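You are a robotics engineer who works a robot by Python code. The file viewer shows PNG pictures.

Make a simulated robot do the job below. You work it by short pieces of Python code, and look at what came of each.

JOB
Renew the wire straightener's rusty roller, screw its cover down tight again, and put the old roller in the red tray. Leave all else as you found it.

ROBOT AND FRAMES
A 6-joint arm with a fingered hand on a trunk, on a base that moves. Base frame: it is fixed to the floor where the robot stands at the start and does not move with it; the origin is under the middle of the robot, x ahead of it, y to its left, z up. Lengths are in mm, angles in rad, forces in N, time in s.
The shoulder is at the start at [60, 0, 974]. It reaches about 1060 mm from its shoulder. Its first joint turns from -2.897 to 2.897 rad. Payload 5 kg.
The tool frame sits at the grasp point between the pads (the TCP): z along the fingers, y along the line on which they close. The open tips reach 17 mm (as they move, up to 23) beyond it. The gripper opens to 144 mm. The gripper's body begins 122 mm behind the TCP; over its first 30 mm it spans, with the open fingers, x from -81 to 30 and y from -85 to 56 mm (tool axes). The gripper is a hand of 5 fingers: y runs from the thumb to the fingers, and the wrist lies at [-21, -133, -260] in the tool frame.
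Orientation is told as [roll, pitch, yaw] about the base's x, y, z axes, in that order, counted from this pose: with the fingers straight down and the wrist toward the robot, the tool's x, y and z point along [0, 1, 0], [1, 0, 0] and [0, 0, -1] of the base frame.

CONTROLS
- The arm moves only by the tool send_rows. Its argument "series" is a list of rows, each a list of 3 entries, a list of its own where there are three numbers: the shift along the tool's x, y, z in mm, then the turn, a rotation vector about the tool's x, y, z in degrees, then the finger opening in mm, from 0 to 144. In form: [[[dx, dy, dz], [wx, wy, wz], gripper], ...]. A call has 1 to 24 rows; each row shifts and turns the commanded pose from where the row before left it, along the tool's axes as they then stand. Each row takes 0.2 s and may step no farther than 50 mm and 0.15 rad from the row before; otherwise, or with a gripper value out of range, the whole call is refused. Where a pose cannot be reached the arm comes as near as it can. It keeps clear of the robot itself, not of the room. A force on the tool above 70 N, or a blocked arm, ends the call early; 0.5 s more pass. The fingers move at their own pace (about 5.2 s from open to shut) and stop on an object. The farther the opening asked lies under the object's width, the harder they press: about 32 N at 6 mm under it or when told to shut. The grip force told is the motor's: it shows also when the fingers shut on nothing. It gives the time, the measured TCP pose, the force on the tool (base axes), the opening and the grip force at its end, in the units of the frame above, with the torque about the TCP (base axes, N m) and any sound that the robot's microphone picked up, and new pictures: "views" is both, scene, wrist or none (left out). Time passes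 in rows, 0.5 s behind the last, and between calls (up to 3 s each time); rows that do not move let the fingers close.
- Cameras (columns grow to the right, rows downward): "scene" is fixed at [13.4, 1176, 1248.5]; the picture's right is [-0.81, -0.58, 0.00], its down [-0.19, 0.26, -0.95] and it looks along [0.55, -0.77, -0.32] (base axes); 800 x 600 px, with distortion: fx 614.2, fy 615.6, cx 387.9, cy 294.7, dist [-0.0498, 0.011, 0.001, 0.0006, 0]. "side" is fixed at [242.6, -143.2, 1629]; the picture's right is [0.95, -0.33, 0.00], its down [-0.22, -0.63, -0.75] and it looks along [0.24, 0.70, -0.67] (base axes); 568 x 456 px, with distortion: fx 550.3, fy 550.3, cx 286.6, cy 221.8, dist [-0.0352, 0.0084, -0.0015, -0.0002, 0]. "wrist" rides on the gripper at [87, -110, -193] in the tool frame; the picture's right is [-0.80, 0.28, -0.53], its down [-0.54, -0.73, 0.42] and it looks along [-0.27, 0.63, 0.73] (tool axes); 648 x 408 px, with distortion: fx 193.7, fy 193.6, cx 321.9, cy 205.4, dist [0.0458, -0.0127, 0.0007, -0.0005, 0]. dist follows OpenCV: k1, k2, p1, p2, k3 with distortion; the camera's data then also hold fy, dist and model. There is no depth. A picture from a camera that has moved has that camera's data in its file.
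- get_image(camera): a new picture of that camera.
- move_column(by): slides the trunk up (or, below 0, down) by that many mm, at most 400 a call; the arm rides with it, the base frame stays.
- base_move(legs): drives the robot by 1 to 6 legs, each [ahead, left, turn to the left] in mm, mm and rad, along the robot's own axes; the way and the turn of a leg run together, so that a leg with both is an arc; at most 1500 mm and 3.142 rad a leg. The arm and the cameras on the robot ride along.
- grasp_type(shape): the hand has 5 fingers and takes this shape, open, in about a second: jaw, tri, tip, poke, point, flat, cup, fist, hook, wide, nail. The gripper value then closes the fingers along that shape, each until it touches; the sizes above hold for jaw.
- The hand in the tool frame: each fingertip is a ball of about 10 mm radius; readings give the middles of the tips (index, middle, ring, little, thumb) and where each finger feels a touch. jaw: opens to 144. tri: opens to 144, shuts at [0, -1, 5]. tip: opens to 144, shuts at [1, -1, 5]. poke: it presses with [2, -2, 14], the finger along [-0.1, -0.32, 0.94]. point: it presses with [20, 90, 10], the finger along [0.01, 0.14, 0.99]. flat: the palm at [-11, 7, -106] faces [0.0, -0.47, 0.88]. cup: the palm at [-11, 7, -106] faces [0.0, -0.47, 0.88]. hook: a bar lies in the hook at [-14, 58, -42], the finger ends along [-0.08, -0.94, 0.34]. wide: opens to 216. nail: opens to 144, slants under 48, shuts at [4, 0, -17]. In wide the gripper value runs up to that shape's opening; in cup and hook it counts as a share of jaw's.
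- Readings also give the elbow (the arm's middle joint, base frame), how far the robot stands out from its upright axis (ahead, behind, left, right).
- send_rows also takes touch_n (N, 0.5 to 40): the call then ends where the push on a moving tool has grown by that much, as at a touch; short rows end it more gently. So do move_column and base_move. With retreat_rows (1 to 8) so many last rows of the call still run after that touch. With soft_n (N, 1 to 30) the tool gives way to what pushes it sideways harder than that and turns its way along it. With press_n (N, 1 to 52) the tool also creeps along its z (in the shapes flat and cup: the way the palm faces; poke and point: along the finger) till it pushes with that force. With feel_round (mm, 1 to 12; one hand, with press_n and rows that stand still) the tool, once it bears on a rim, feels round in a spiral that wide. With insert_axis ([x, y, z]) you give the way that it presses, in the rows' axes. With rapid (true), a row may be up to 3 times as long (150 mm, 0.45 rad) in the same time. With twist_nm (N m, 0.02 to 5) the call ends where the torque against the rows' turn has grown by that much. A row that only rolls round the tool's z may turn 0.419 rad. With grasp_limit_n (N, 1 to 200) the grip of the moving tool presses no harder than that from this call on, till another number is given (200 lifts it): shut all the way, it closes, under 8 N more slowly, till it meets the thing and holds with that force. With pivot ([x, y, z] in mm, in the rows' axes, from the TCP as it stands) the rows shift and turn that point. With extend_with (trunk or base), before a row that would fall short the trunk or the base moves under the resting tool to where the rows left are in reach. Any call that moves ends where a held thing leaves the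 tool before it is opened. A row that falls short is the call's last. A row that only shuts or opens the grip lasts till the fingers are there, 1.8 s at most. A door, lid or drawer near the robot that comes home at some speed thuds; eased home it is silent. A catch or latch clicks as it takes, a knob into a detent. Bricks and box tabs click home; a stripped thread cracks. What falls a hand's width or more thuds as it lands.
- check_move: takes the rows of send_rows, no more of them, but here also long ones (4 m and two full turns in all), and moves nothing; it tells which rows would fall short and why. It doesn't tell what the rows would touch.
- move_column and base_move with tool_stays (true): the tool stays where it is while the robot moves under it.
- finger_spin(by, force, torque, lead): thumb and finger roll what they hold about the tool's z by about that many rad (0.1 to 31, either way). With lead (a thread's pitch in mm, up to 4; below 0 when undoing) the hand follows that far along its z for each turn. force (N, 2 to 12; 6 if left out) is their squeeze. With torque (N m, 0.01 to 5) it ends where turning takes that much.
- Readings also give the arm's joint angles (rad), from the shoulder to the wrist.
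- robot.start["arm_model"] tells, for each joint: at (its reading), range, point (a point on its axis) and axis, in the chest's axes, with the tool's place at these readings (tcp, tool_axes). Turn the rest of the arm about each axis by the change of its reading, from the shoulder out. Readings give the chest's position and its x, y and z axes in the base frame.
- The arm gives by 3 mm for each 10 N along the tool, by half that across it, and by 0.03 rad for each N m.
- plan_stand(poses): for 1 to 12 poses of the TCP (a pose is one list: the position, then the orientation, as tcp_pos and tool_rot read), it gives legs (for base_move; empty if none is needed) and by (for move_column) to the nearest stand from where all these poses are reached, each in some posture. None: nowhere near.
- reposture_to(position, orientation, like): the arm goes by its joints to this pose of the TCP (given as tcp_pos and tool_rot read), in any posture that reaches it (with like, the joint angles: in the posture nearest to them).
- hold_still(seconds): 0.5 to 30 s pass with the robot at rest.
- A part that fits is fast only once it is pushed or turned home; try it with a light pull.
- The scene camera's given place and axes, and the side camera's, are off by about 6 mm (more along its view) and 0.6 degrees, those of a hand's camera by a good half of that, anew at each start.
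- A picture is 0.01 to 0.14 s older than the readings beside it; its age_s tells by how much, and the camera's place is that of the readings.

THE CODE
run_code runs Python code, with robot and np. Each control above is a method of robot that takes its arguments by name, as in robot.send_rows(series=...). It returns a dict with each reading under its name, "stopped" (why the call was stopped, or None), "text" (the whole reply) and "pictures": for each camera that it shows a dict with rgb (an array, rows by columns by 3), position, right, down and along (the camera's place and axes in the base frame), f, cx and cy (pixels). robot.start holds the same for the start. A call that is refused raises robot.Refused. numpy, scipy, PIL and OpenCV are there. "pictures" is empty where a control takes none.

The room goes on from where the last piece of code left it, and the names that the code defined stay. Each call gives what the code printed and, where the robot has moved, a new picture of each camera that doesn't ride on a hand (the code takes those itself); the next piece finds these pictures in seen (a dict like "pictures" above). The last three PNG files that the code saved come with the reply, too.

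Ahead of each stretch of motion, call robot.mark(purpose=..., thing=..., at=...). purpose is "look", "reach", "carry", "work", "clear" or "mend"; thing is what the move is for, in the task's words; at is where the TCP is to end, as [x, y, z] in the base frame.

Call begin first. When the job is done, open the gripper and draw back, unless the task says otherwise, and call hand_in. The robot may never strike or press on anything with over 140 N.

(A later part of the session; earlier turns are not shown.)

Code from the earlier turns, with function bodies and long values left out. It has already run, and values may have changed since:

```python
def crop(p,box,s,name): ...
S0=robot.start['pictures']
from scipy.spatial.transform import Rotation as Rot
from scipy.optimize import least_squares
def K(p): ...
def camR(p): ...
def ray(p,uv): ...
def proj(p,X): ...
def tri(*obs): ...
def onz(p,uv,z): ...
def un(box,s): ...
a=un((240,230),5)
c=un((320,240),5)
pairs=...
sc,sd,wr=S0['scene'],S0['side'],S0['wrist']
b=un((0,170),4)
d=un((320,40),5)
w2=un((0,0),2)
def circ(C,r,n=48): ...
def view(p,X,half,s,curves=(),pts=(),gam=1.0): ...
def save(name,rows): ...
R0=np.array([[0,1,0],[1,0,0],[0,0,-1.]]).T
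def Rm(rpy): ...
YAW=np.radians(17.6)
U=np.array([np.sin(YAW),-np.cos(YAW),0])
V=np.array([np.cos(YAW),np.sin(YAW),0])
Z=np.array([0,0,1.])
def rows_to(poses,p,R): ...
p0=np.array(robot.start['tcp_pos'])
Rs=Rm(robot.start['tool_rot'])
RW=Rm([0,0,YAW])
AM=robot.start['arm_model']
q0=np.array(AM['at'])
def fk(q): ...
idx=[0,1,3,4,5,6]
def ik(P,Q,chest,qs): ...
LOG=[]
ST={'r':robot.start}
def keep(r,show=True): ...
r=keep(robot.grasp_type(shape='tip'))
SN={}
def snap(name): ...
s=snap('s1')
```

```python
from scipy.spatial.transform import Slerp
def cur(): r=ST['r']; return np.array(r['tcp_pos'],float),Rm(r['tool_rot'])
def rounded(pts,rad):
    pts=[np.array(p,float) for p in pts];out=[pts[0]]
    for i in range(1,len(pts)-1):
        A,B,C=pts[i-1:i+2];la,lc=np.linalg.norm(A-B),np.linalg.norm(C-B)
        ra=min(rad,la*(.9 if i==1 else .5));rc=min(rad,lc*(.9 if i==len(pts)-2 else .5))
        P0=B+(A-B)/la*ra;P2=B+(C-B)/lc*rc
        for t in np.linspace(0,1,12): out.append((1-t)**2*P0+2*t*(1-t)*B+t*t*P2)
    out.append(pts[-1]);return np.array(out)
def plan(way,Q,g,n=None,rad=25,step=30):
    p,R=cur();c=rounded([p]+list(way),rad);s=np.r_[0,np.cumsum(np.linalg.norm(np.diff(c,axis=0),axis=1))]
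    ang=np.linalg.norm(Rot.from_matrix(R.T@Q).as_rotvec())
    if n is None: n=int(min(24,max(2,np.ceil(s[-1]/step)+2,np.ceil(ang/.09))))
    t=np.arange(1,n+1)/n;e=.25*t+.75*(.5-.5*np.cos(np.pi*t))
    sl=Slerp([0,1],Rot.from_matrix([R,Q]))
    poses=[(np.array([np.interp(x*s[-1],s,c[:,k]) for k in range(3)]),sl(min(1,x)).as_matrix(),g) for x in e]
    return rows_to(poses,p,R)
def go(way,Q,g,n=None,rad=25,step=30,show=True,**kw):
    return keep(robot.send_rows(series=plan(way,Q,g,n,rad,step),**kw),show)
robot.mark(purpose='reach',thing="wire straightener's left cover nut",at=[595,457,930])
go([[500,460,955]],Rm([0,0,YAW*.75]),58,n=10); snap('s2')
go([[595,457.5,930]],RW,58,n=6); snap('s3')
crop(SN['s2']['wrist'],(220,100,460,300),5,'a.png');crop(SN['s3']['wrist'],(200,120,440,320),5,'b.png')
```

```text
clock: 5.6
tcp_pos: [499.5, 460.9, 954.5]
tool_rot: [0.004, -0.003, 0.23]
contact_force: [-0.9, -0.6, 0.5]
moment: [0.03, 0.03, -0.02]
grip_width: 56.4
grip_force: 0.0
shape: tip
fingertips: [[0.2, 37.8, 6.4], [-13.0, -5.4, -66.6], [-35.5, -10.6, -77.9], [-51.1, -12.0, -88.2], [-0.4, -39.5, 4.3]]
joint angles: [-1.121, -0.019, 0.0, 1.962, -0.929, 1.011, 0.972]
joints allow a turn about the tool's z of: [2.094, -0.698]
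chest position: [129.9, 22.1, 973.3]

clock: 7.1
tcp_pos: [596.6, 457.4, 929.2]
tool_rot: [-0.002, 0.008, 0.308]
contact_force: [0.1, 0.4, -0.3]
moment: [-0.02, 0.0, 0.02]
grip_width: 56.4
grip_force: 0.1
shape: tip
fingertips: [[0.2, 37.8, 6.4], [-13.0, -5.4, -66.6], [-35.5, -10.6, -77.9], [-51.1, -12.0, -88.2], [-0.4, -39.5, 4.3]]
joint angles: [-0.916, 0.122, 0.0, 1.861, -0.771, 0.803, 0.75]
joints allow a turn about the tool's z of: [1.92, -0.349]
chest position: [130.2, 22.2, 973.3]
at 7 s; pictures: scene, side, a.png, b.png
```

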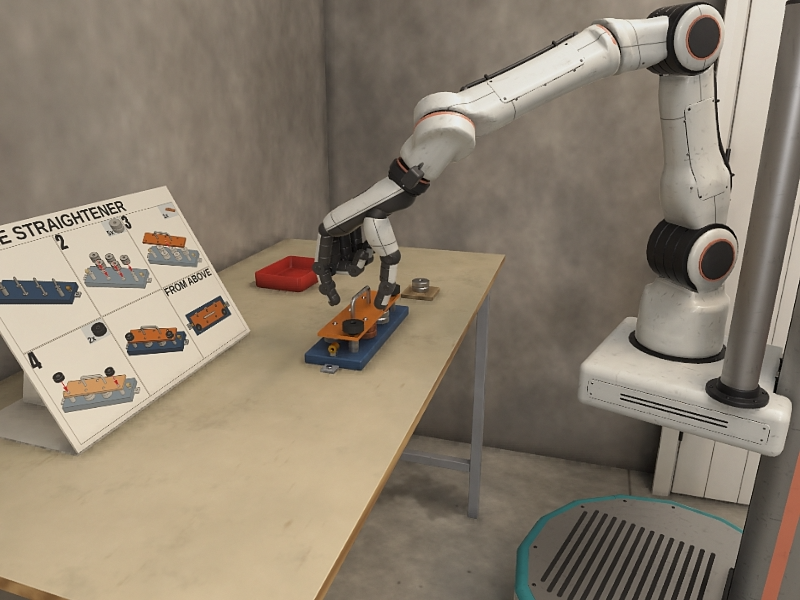

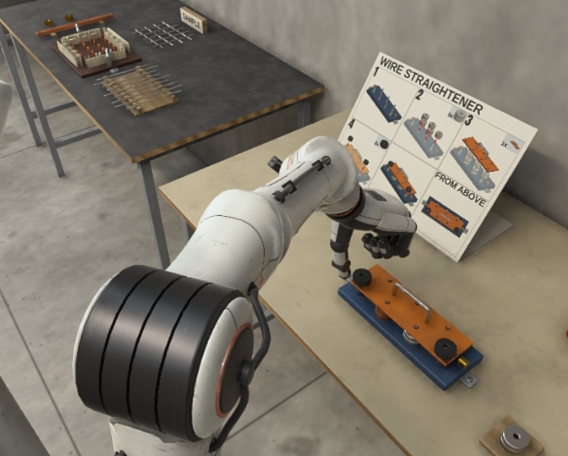

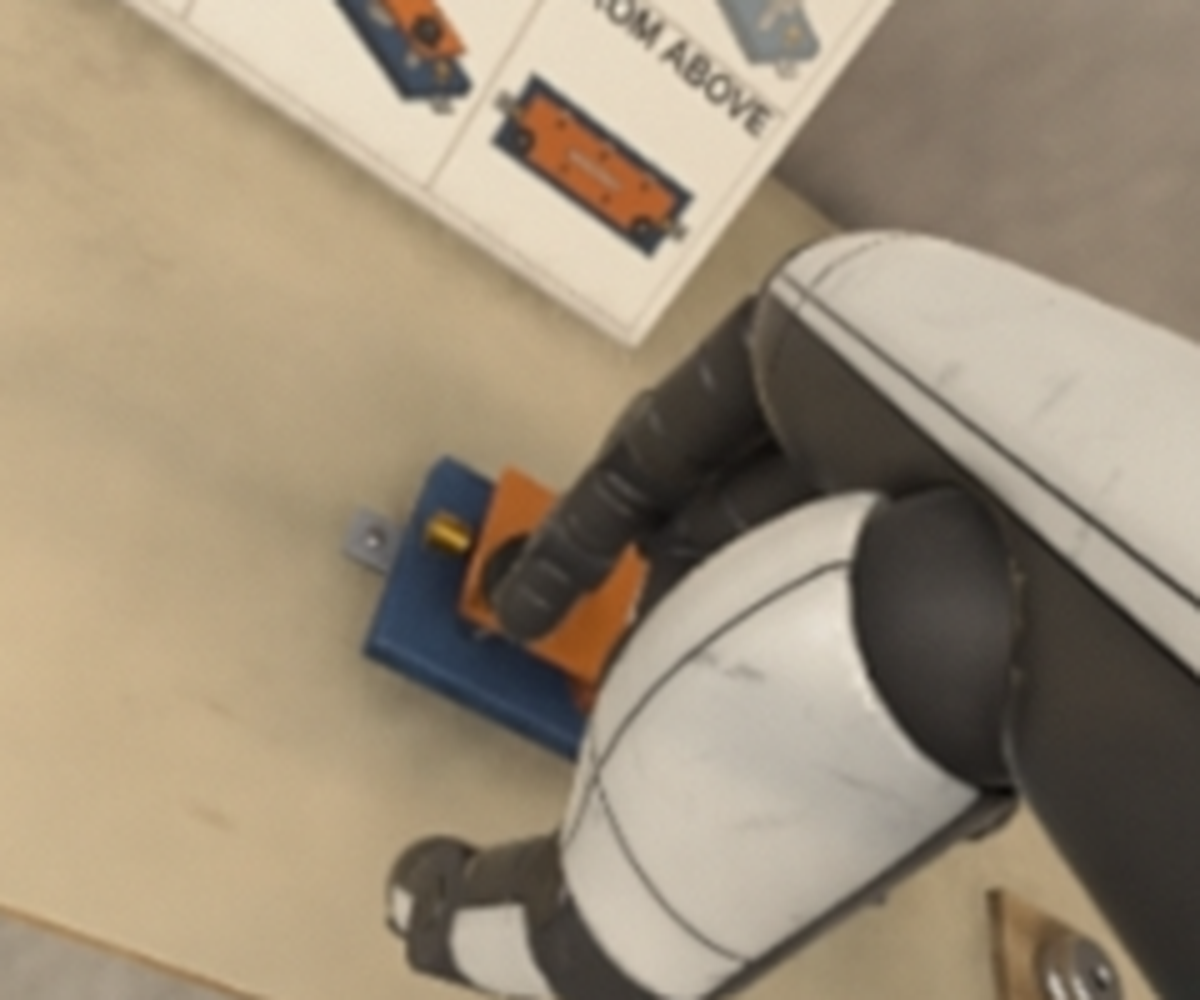

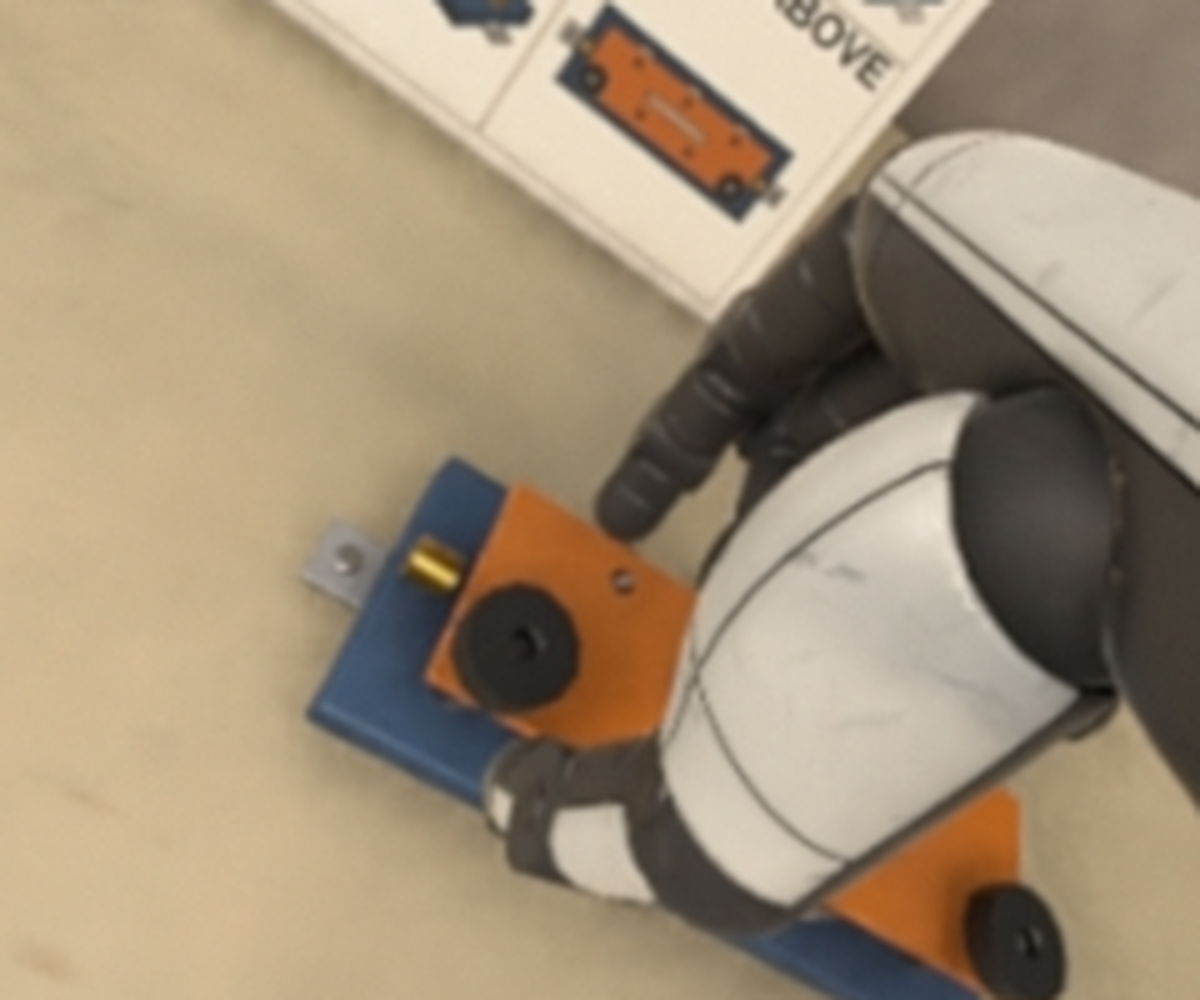

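```python
SN['s0']=dict(S0,r=robot.start)
def tips(r): return np.array(r['tcp_pos'])+np.array(r['fingertips'])@Rm(r['tool_rot']).T
def ball(p,C,r=10):
    d=C-p['position'];d/=np.linalg.norm(d);e1=np.cross(d,[0,0,1.]);e1/=np.linalg.norm(e1);e2=np.cross(d,e1)
    t=np.linspace(0,2*np.pi,49);return C+r*(np.outer(np.cos(t),e1)+np.outer(np.sin(t),e2))
for cam,fn in (('scene','a.png'),('side','b.png'),('wrist','c.png')):
    save(fn,[[view(SN[n][cam],tips(SN[n]['r'])[i],16,10,[ball(SN[n][cam],tips(SN[n]['r'])[i])],gam=.6) for n in ('s0','s1','s2','s3')] for i in (0,4)])
for n in ('s0','s1','s2','s3'):
    r=SN[n]['r'];R=Rm(r['tool_rot']);p=SN[n]['wrist'];print(R.T@(p['position']-r['tcp_pos']),Rot.from_matrix(camR(p)@R).as_rotvec(degrees=True))
```

```text
[  88.   -110.6  -192.89] [  34.83  -45.85 -142.23]
[  86.18 -110.07 -193.18] [  34.91  -45.73 -142.15]
[  87.39 -108.34 -193.88] [  34.88  -45.84 -142.33]
[  86.91 -109.06 -194.91] [  34.92  -45.96 -142.16]
at 7 s; pictures: a.png, b.png, c.png
```

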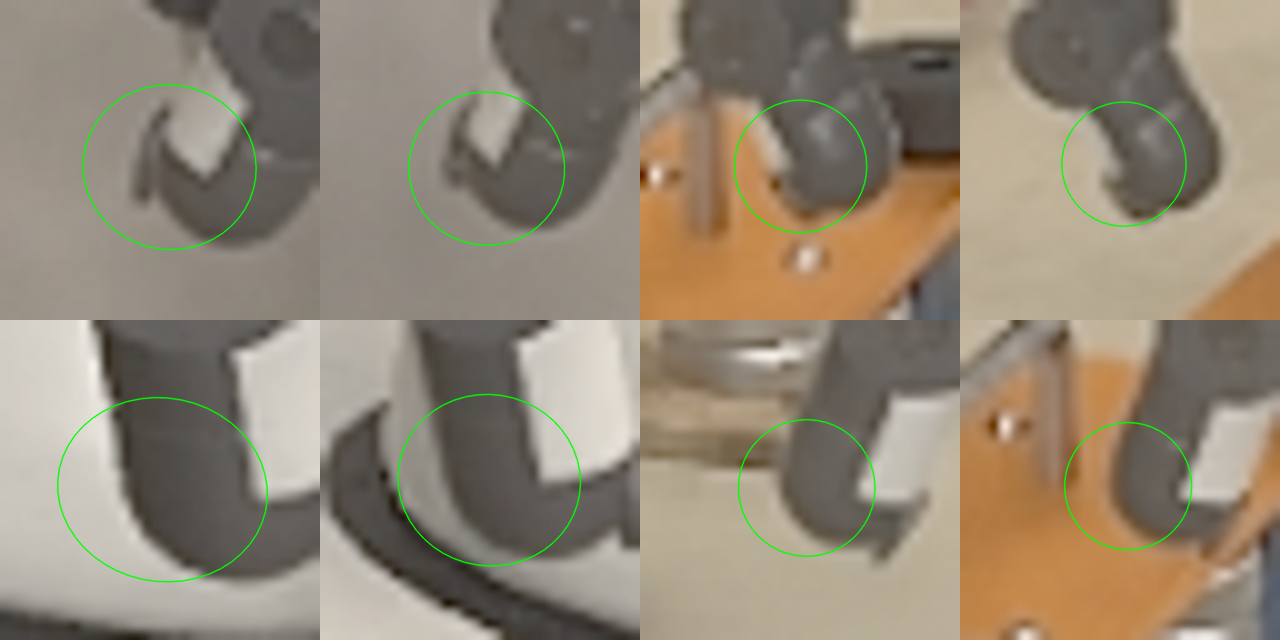

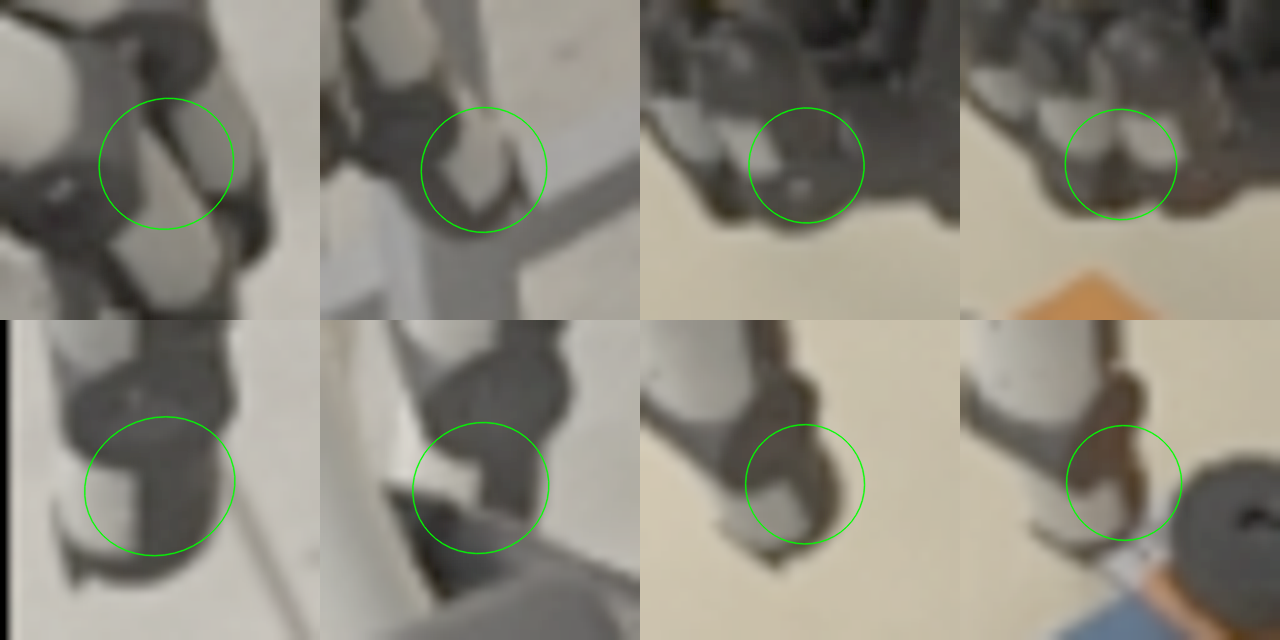

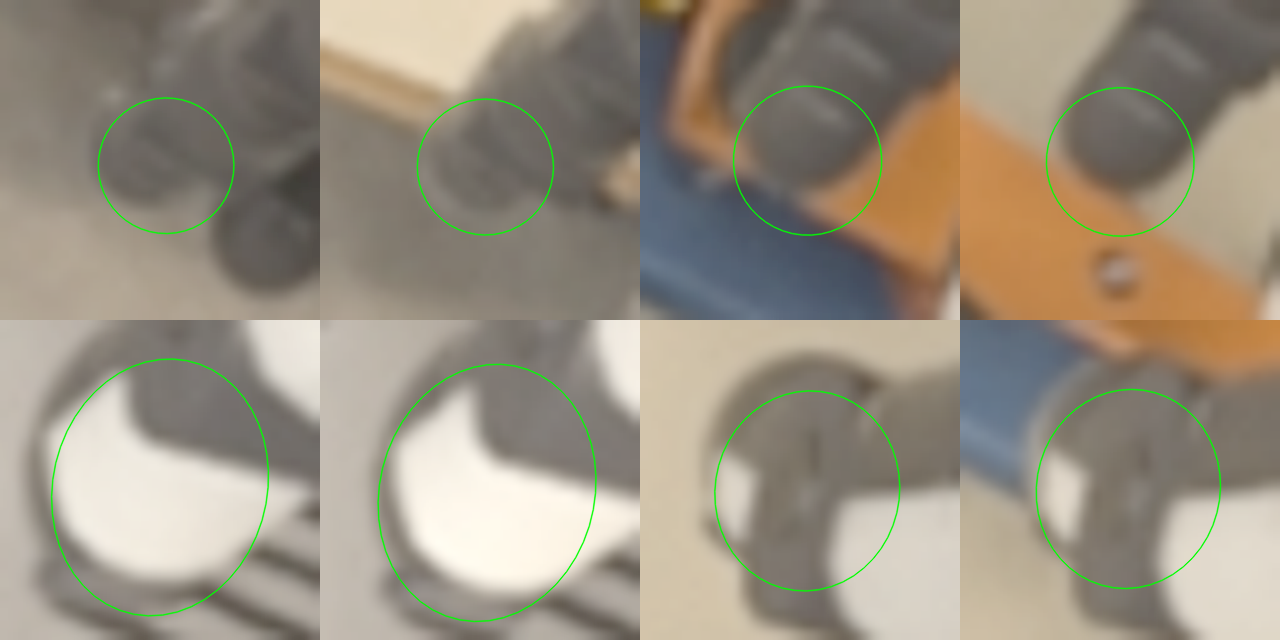

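```python
w3=un((200,120),5); w2c=un((220,100),5)
OBS=[]  # (snap,cam,feature,uv,sigma)
for k,(u,v) in pairs.items():
    if k in('hand_topL','hand_topR','hand_footR'): sg=1.0
    else: sg=.4
    OBS+= [('s0','scene',k,u,sg),('s0','side',k,v,sg)]
OBS+=[('s0','scene','bBR',b(1001,648),.5),('s0','side','bBR',d(688,1112),.5),('s0','scene','bBL',b(312,1135),.7),('s0','side','bBL',d(27,634),.7),('s0','scene','bTR',b(665,63),.5),('s0','side','bTR',d(1091,447),.5),
('s0','scene','tabL',a(448,685),.5),('s0','side','tabL',c(160,187),.9),('s0','scene','base_BL',a(326,620),.5),
('s0','wrist','bBR',w2(694,194),.7),('s0','wrist','bBL',w2(475,46),.7),('s0','wrist','bTR',w2(785,13),.7),
('s1','wrist','bBR',w2(686,230),.7),('s1','wrist','bBL',w2(434,72),.7),('s1','wrist','bTR',w2(789,34),.7)]
for k,uv in dict(nutL=(527,643),nutR=(1030,943),h_b1=(623,581),cov_BL=(519,484),cov_FL=(428,676),tabL=(347,560),base_FL=(309,708),base_BL=(453,457)).items(): OBS.append(('s3','wrist',k,w3(*uv),.4))
for k,uv in dict(cov_BL=(508,466),cov_FL=(461,607),tabL=(373,538),base_FL=(367,644),base_BL=(446,456),bBR=(634,349),new=(1101,976),blockBL=(998,889)).items(): OBS.append(('s2','wrist',k,w2c(*uv),.5))
TOBS=[]
def tob(n,cam,i,du,sg): X=tips(SN[n]['r'])[i]; TOBS.append((n,cam,i,proj(SN[n][cam],X)+np.array(du)/10,sg))
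for n,i,du in [('s0',0,(62,3)),('s1',0,(46,-3)),('s2',0,(35,-5)),('s3',0,(41,-1)),('s0',4,(63,0)),('s1',4,(47,-2)),('s2',4,(35,-3)),('s3',4,(41,-1))]: tob(n,'scene',i,du,.6)
for n,i,du in [('s0',4,(-15,20)),('s1',0,(-10,10)),('s2',4,(-18,12)),('s3',4,(-29,12))]: tob(n,'side',i,du,1.0)
tob('s2','wrist',0,(-2,-25),1.0);tob('s3','wrist',0,(2,-25),1.0)
def adj(p,x):
    q=dict(p);M=camR(p);q['position']=np.array(p['position'])+M.T@x[:3];M2=Rot.from_rotvec(np.radians(x[3:6])).as_matrix()@M
    q['right'],q['down'],q['along']=M2;return q
WP=np.array([87.1,-109.8,-193.3]);WR=Rot.from_rotvec(np.radians([34.885,-45.845,-142.22])).as_matrix()
CAL={}
def handpose(n,x=np.zeros(6)):
    r=SN[n]['r'];return np.array(r['tcp_pos'])+x[:3],Rot.from_rotvec(np.radians(x[3:])).as_matrix()@Rm(r['tool_rot'])
def wcam(n,xw,x=np.zeros(6)):
    P,R=handpose(n,x);q=dict(SN[n]['wrist']);q['position']=P+R@WP;q['right'],q['down'],q['along']=WR@R.T;return adj(q,xw)
def bundle():
    feats=sorted({o[2] for o in OBS});sn=sorted({o[0] for o in OBS+TOBS})
    X0=[tri(*[(SN[o[0]][o[1]],o[3]) for o in OBS if o[2]==f])[0] for f in feats]
    def unpack(x): return x[:6],x[6:12],x[12:18],dict(zip(sn,x[18:18+6*len(sn)].reshape(-1,6))),dict(zip(feats,x[18+6*len(sn):].reshape(-1,3)))
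    def f(x):
        xs,xd,xw,xp,F=unpack(x);cs={'scene':adj(sc,xs),'side':adj(sd,xd)};ws={n:wcam(n,xw,xp[n]) for n in sn};res=[]
        for n,cam,k,uv,sg in OBS: res+=list((proj(cs.get(cam) or ws[n],F[k])-uv)/sg)
        for n,cam,i,uv,sg in TOBS:
            P,R=handpose(n,xp[n]);res+=list((proj(cs.get(cam) or ws[n],P+R@np.array(SN[n]['r']['fingertips'][i]))-uv)/sg)
        pr=np.array([4,4,7,.4,.4,.4]);res+=list(xs/pr)+list(xd/pr)+list(xw/pr/.6)
        for n in sn:
            res+=list(xp[n]/np.array([.6,.6,.6,.15,.15,.15]))
            q=wcam(n,np.zeros(6),xp[n]);p=SN[n]['wrist']
            res+=list((q['position']-p['position'])/.8)+list(Rot.from_matrix(camR(q)@camR(p).T).as_rotvec(degrees=True)/.12)
        return np.array(res)
    s=least_squares(f,np.r_[np.zeros(18+6*len(sn)),np.ravel(X0)],loss='soft_l1')
    xs,xd,xw,xp,F=unpack(s.x);CAL.update(scene=xs,side=xd,wrist=xw,xp=xp,F=F)
    sdv=unpack(np.sqrt(np.diag(np.linalg.inv(s.jac.T@s.jac))))[4]
    print(xs,xd,xw,'rms',np.sqrt(np.mean(s.fun**2)),sep='\n')
    for n in sn: print(n,xp[n])
    for k in feats: print(k,F[k],sdv[k],'uv',np.array([F[k]@U,F[k]@V]))
    for j,o in enumerate(OBS+TOBS):
        if np.abs(s.fun[2*j:2*j+2]).max()>2: print('big',o[:3],s.fun[2*j:2*j+2])
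def C(n,cam):
    return wcam(n,CAL['wrist'],CAL['xp'].get(n,np.zeros(6))) if cam=='wrist' else adj(SN[n][cam],CAL[cam])
bundle();F=CAL['F']
save('a.png',[[view(C(n,cam),F[k],20,10,[circ(F[k],17),circ(F[k]-[0,0,13],17),circ(F[k],4)],gam=.6) for n,cam in [('s0','scene'),('s0','side'),('s3','wrist')]] for k in ('nutL','nutR')])
```

```text
[-1.16  3.04  0.02 -0.19  0.32  0.05]
[ 1.23 -2.1  -4.1  -0.07 -0.18 -0.11]
[ 2.09  2.74 -2.34 -0.06  0.28 -0.02]
rms
0.5464341585957749
s0 [-0.67  0.3  -0.21  0.02  0.02  0.  ]
s1 [ 0.11 -0.15  0.   -0.   -0.01  0.06]
s2 [ 1.18  0.06  0.34  0.02  0.01 -0.07]
s3 [-0.11  0.03  0.22 -0.    0.02  0.01]
bBL [704.2  877.44 822.17] [2.49 1.39 1.91] uv [-623.44  936.55]
bBR [831.67 478.54 825.25] [1.86 1.42 1.7 ] uv [-204.67  937.44]
bTR [ 973.07  525.1  1085.5 ] [2.07 1.65 1.4 ] uv [-206.29 1086.29]
base_BL [660.54 513.49 837.24] [1.41 1.12 1.36] uv [-289.72  784.88]
base_FL [566.02 485.56 836.57] [1.15 1.08 1.42] uv [-291.68  686.35]
base_FR [647.68 230.06 838.57] [1.46 1.46 1.61] uv [-23.46 686.93]
blockBL [718.56 154.83 831.34] [1.61 1.53 1.74] uv [ 69.68 731.74]
blockFL [652.32 133.92 830.74] [1.59 1.57 1.9 ] uv [ 69.59 662.28]
cov_BL [650.84 492.15 869.06] [1.17 1.   1.09] uv [-272.32  769.19]
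cov_FL [583.05 471.38 869.09] [1.01 0.96 0.99] uv [-273.02  698.29]
cov_FR [654.39 250.25 870.37] [1.32 1.33 1.41] uv [-40.66 699.43]
h_b1 [653.46 445.74 870.82] [1.19 1.05 1.08] uv [-227.29  757.65]
h_b3 [696.3  312.46 871.41] [1.35 1.29 1.3 ] uv [-87.29 758.19]
h_f2 [645.97 332.62 871.26] [1.22 1.23 1.21] uv [-121.73  716.31]
h_rust [624.37 399.27 871.11] [1.13 1.14 1.07] uv [-191.79  715.87]
hand_footR [667.63 334.46 872.36] [1.99 2.01 2.08] uv [-116.93  737.51]
hand_topL [642.21 407.37 904.77] [1.92 2.04 1.91] uv [-194.11  735.32]
hand_topR [667.44 335.67 903.26] [1.94 1.98 2.  ] uv [-118.14  737.7 ]
new [696.49 112.96 855.68] [1.62 1.57 1.82] uv [102.93 698.04]
nutL [601.74 459.82 888.81] [1.02 0.95 0.98] uv [-256.34  712.61]
nutR [662.35 269.68 889.99] [1.29 1.34 1.39] uv [-56.79 712.89]
tabL [609.95 511.33 826.86] [1.21 1.06 1.26] uv [-302.97  736.01]
big ('s0', 'side', 'base_FL') [-3.12 -0.8 ]
at 7 s; pictures: a.png
```

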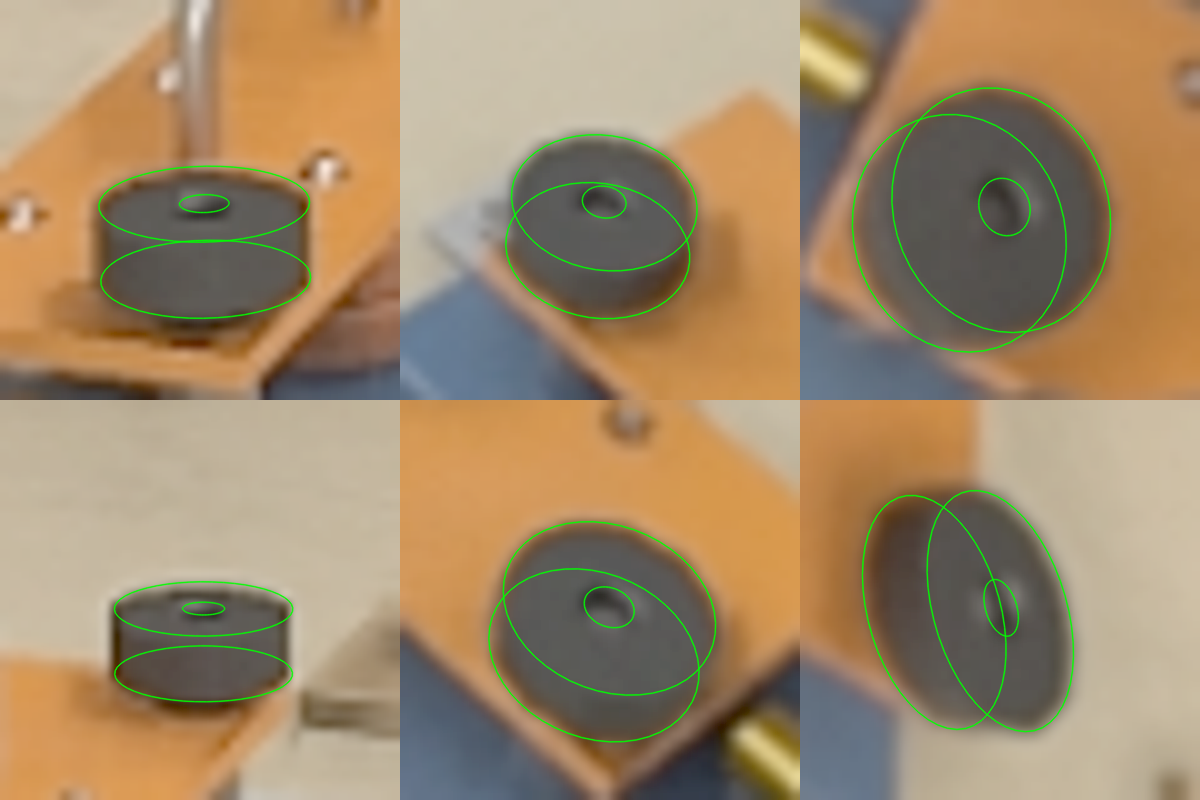

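```python
NL=np.array([601.7,459.8,888.0]);GL=NL+0.85*V+[0,0,-0.3]
robot.mark(purpose='reach',thing="wire straightener's left cover nut",at=GL.tolist())
go([GL+[0,0,20],GL],RW,46,n=6,rad=12,touch_n=5); s=snap('s4')
def look(n,X,half=30,sx=7,curves=(),pts=(),name='a.png',gam=.65,tp=True):
    ims=[]
    for cam in ('scene','side','wrist'):
        p=C(n,cam);T=tips(SN[n]['r'])
        ims.append(view(p,X,half,sx,list(curves),list(pts)+([T[0],T[4]] if tp else []),gam))
    save(name,[ims])
look('s4',NL,36,7,[circ(NL,17),circ(NL,4)])
```

```text
clock: 9.3
tcp_pos: [603.8, 459.3, 888.4]
tool_rot: [-0.002, -0.003, 0.309]
contact_force: [-0.3, 0.2, -0.3]
moment: [0.03, 0.02, 0.03]
grip_width: 45.4
grip_force: 0.0
shape: tip
fingertips: [[0.6, 32.5, 4.9], [-11.6, -4.9, -66.9], [-35.5, -10.6, -77.9], [-52.6, -11.9, -86.9], [0.2, -33.9, 3.5]]
joint angles: [-0.909, 0.173, 0.0, 1.908, -0.826, 0.698, 0.876]
joints allow a turn about the tool's z of: [2.094, -0.349]
chest position: [130.2, 22.3, 973.3]
at 9 s; pictures: scene, side, a.png
```

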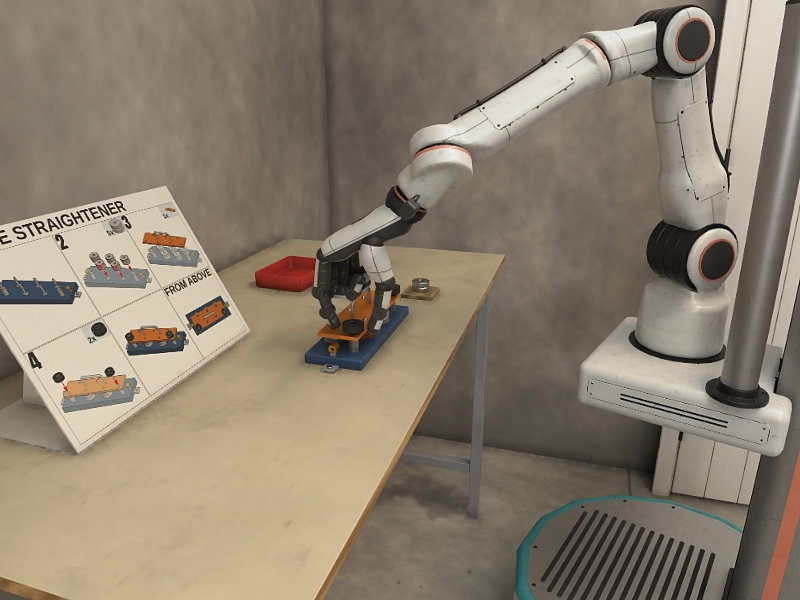

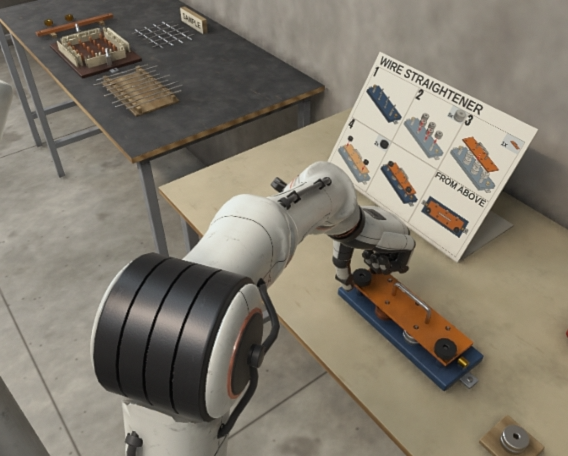

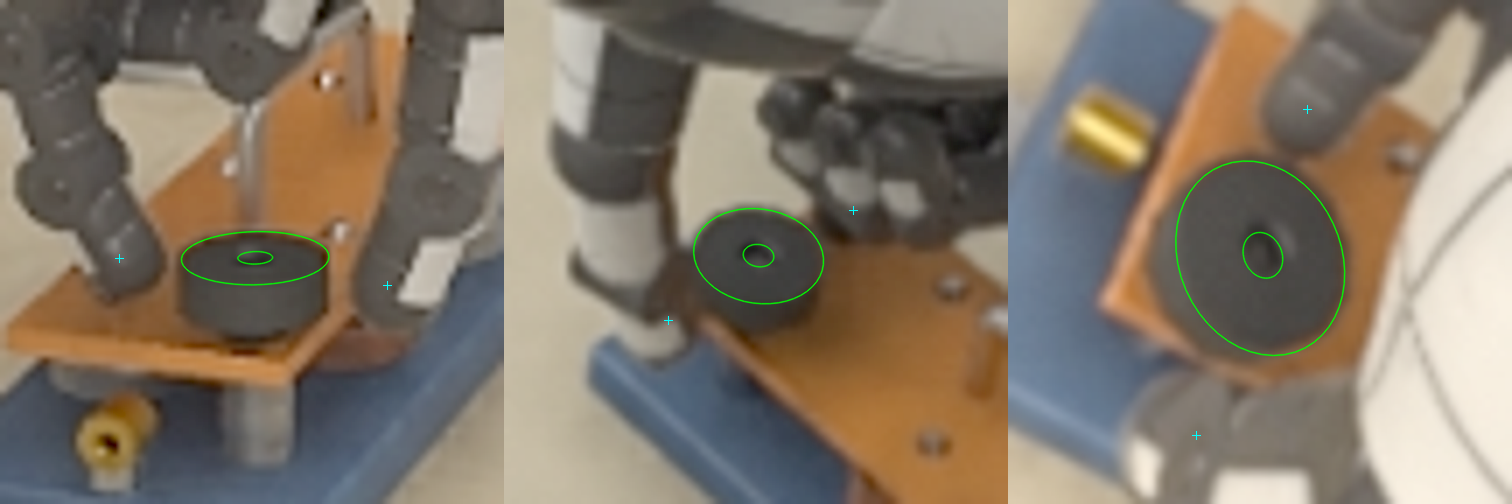

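```python
def wpose(n):
    p=SN[n]['wrist'];R=camR(p).T@WR;return p['position']-R@WP,Rot.from_matrix(R@R0.T).as_euler('xyz')*1000
print(wpose('s3'),wpose('s4'))
robot.mark(purpose='work',thing="wire straightener's left cover nut",at=(GL+[0,0,3]).tolist())
r=keep(robot.finger_spin(by=-12.5,force=10,lead=-1.5)); print(r.keys()); snap('s5')
look('s5',NL,36,7,[circ(NL,17),circ(NL,4)])
```

```text
(array([597.72, 457.57, 931.  ]), array([ -2.26,   6.39, 308.56])) (array([602.96, 458.8 , 888.66]), array([ -2.44,   0.45, 307.19]))
clock: 78.0
tcp_pos: [605.5, 460.1, 889.1]
tool_rot: [-0.007, 0.009, 0.311]
contact_force: [0.2, 0.3, -0.1]
mean force: [0.21, 0.06, -0.09]
moment: [-0.01, 0.01, 0.0]
grip_width: 63.4
grip_force: 0.1
shape: tip
fingertips: [[-0.3, 43.4, 6.1], [-11.6, -4.9, -66.9], [-35.2, -10.8, -79.0], [-52.3, -12.1, -87.8], [-0.4, -44.4, 5.4]]
joint angles: [-0.908, 0.185, 0.0, 1.885, -0.808, 0.717, 0.84]
chest position: [130.2, 22.3, 973.3]
fingers rolled: -6.283
strokes: 6

dict_keys(['stopped', 'text', 'clock', 'tcp_pos', 'tool_rot', 'contact_force', 'mean force', 'moment', 'grip_width', 'grip_force', 'shape', 'fingertips', 'joint angles', 'elbow', 'trunk travel left (down, up)', 'robot x, y, heading', 'stands out', 'chest position', 'chest axes', 'fingers rolled', 'strokes', 'pictures'])
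at 78 s; pictures: scene, side, a.png
```

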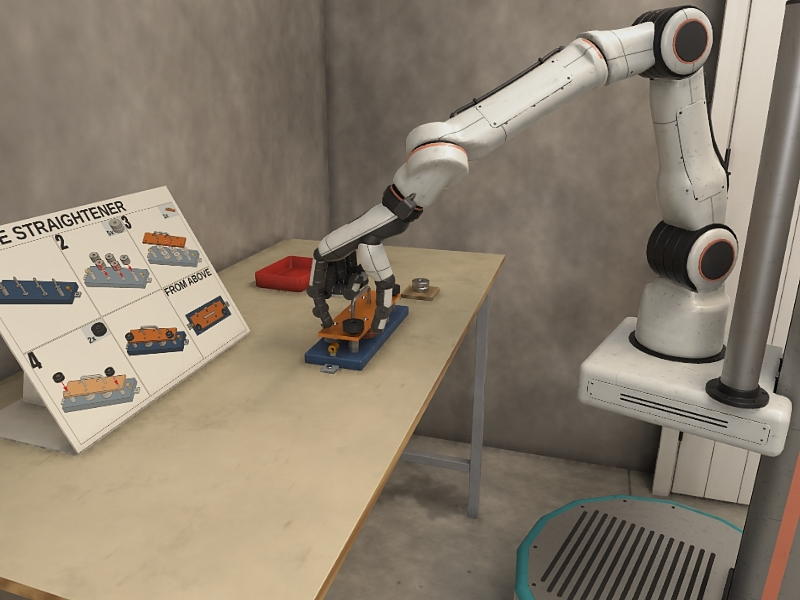

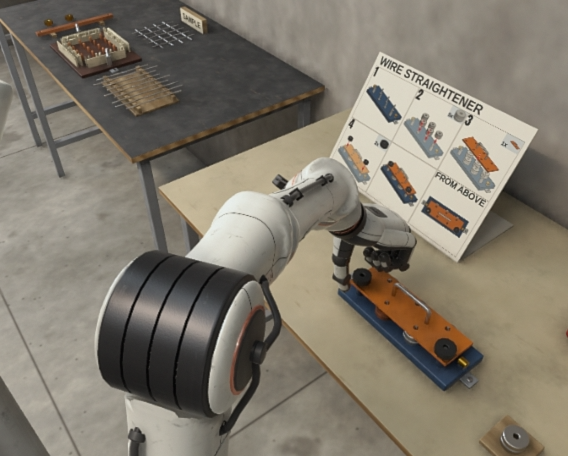

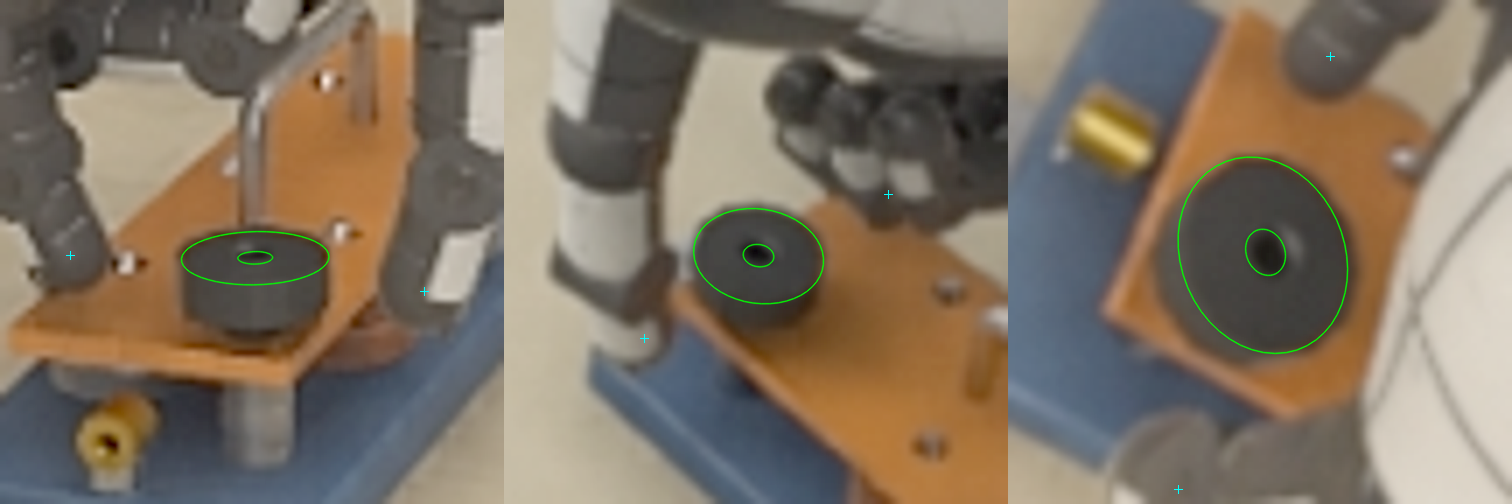

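```python
print(ST['r']['stopped'])
from scipy.ndimage import map_coordinates,gaussian_filter
def gray(p): return gaussian_filter(p['rgb'].astype(float),(0.5,0.5,0))
def samp(I,uv): return np.stack([map_coordinates(I[...,k],[uv[:,1],uv[:,0]],order=3) for k in range(3)],1)
def prof(n,X,zs,cam='scene',w=(-12,-9,9,12)):
    p=C(n,cam);I=p['rgb'].astype(float);dv=X-p['position'];e=np.cross(dv,Z);e/=np.linalg.norm(e)
    return np.mean([samp(I,proj(p,[[X[0]+e[0]*k,X[1]+e[1]*k,z] for z in zs]))[:,0] for k in w],0)
zs=np.arange(864,902,1.)
for n in ('s0','s3','s4','s5'): print(n,np.round(prof(n,NL,zs)).astype(int))
save('a.png',[[view(C(n,'scene'),NL,20,10,[circ(NL,17)],gam=.6) for n in ('s0','s4','s5')]])
print(wpose('s5'))
```

```text
None
s0 [160 139 112  97  90  80  67  57  51  48  46  46  45  45  45  45  45  45  46  48  49  50  49  49  49  50  51  52  68 112 155 175 180 179 178 177 177
 177]
s3 [149 129 103  89  83  74  62  53  48  46  44  43  42  42  42  42  41  42  41  40  40  41  41  40  40  40  41  42  55  90 123 140 144 144 145 145 146
 146]
s4 [140 119  94  81  76  68  57  49  45  43  41  40  40  40  39  39  39  38  37  35  34  34  33  33  34  34  35  36  47  79 110 124 129 130 130 132 133
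 133]
s5 [130 105  80  71  71  65  59  54  50  46  42  40  39  40  40  39  39  39  38  37  36  36  36  36  35  35  36  36  38  47  74 112 131 132 132 135 136
 137]
(array([605.97, 460.82, 890.83]), array([ -7.55,   7.6 , 311.62]))
at 78 s; pictures: a.png
```

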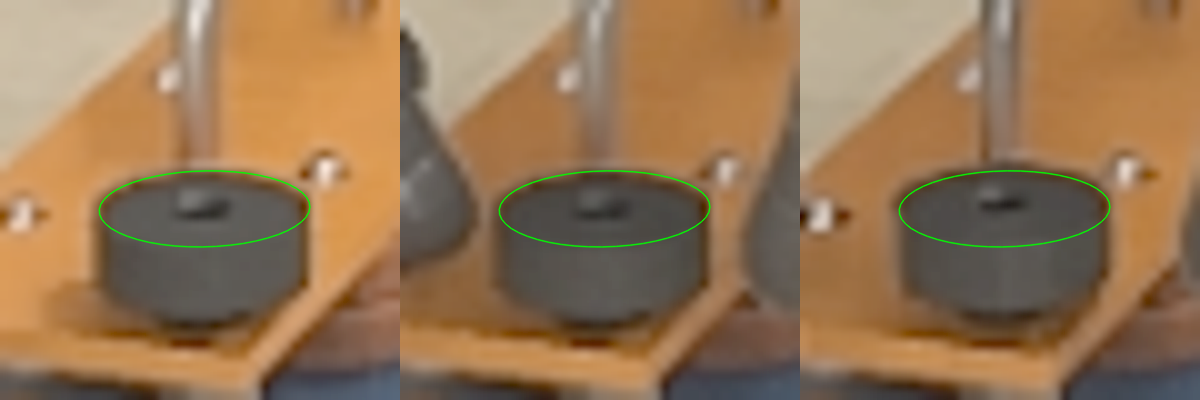

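```python
def rise(n,X,ref='s0'):
    zs=np.arange(888,912,.25);out=[]
    for m in (ref,n):
        pr=prof(m,X,zs);g=np.gradient(pr);i=np.argmax(g[:70]);w=np.clip(g[max(0,i-6):i+7],0,None);out.append((zs[max(0,i-6):i+7]*w).sum()/w.sum())
    return out[1]-out[0]
r=keep(robot.finger_spin(by=-31,force=8,lead=-1.25)); print(r['stopped']); snap('s6'); print(wpose('s6'),rise('s5',NL),rise('s6',NL))
look('s6',NL,36,7,[circ(NL,17),circ(NL,4)])
```

```text
clock: 141.8
tcp_pos: [602.4, 460.4, 892.2]
tool_rot: [-0.01, 0.006, 0.317]
contact_force: [0.6, 0.6, -0.1]
mean force: [0.18, -0.25, -0.45]
moment: [0.03, -0.02, 0.01]
grip_width: 40.5
grip_force: 0.1
shape: tip
fingertips: [[-0.4, 33.2, 5.9], [-11.4, -7.4, -68.9], [-35.2, -10.8, -79.0], [-51.9, -11.1, -88.9], [-0.3, -33.2, 5.0]]
joint angles: [-0.913, 0.18, 0.0, 1.888, -0.812, 0.721, 0.84]
chest position: [130.2, 22.3, 973.3]
fingers rolled: -6.283
strokes: 6

None
(array([603.32, 460.8 , 890.76]), array([-11.87,   6.31, 314.64])) 1.2791119617089635 2.700969840484504
at 142 s; pictures: scene, side, a.png
```

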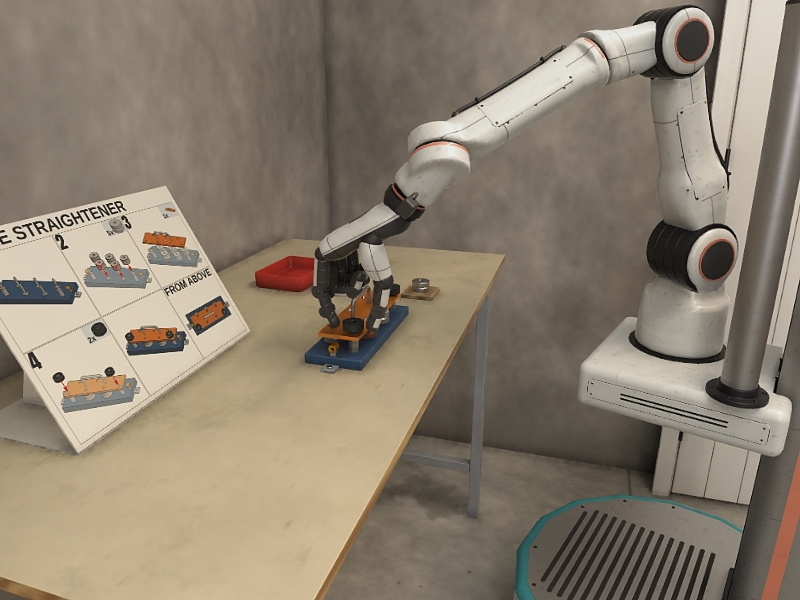

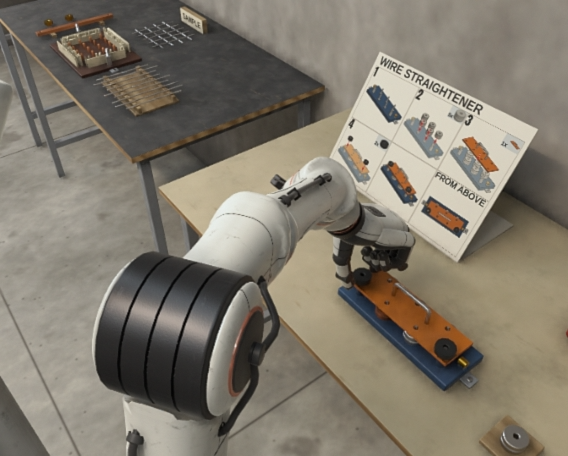

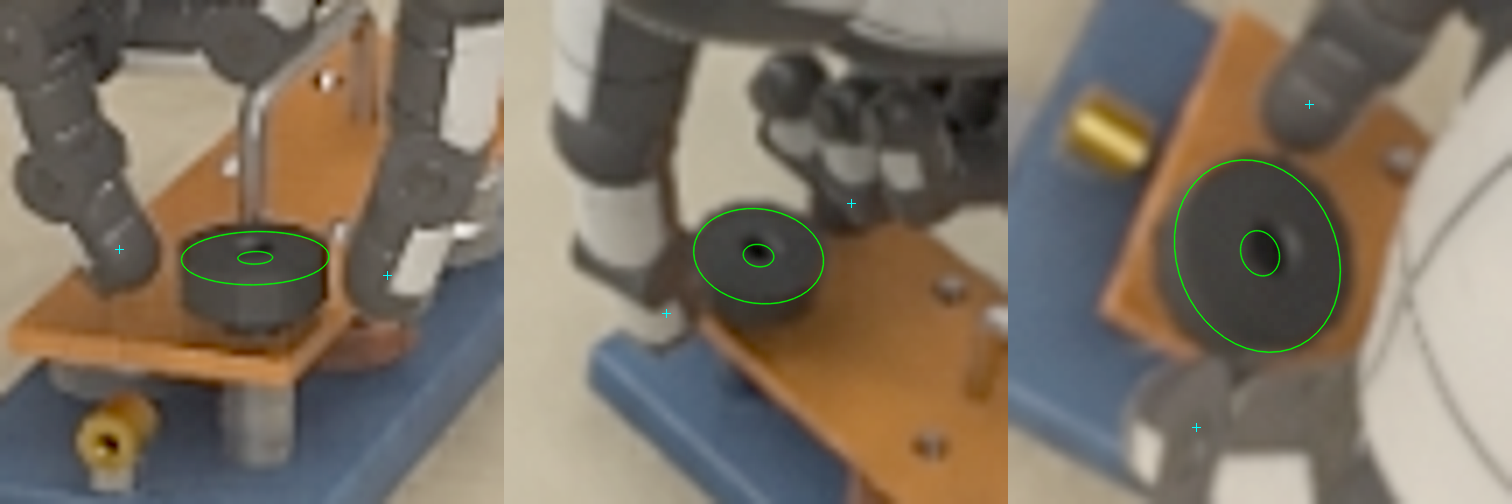

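```python
for i in range(2):
    r=keep(robot.finger_spin(by=-31,force=8,lead=-1.4)); print(r['stopped']); n='s7_%d'%i; snap(n); print(wpose(n),rise(n,NL))
    if r['stopped'] or r['grip_force']>1 or r['strokes']<6: break
look(n,NL,36,7,[circ(NL,17),circ(NL,4)])
```

```text
clock: 203.1
tcp_pos: [603.0, 459.8, 892.5]
tool_rot: [-0.025, 0.004, 0.326]
contact_force: [0.5, -0.2, 0.2]
mean force: [0.36, 0.08, -0.28]
moment: [0.01, -0.01, 0.01]
grip_width: 37.6
grip_force: 0.0
shape: tip
fingertips: [[0.2, 30.6, 6.0], [-12.3, -5.8, -71.5], [-35.2, -9.7, -80.8], [-52.0, -10.2, -90.6], [-0.1, -29.7, 4.0]]
joint angles: [-0.916, 0.178, 0.0, 1.89, -0.826, 0.728, 0.834]
chest position: [130.2, 22.3, 973.3]
fingers rolled: -6.283
strokes: 6

None
(array([602.76, 459.76, 892.83]), array([-25.62,   3.29, 323.53])) 3.7894365892711903
clock: 265.6
tcp_pos: [603.2, 459.1, 894.2]
tool_rot: [-0.036, -0.004, 0.326]
contact_force: [-0.7, 0.1, -0.1]
mean force: [-0.18, 0.45, 0.04]
moment: [0.02, -0.01, -0.03]
grip_width: 42.5
grip_force: 0.0
shape: tip
fingertips: [[-0.5, 31.0, 5.3], [-12.0, -4.4, -70.9], [-35.4, -10.0, -81.4], [-51.4, -10.4, -89.7], [0.1, -32.1, 3.8]]
joint angles: [-0.927, 0.178, 0.0, 1.888, -0.855, 0.738, 0.852]
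chest position: [130.2, 22.3, 973.3]
fingers rolled: -6.283
strokes: 6

None
(array([602.8 , 460.38, 894.28]), array([-38.87,  -7.7 , 324.65])) 5.056002589016771
at 266 s; pictures: scene, side, a.png
```

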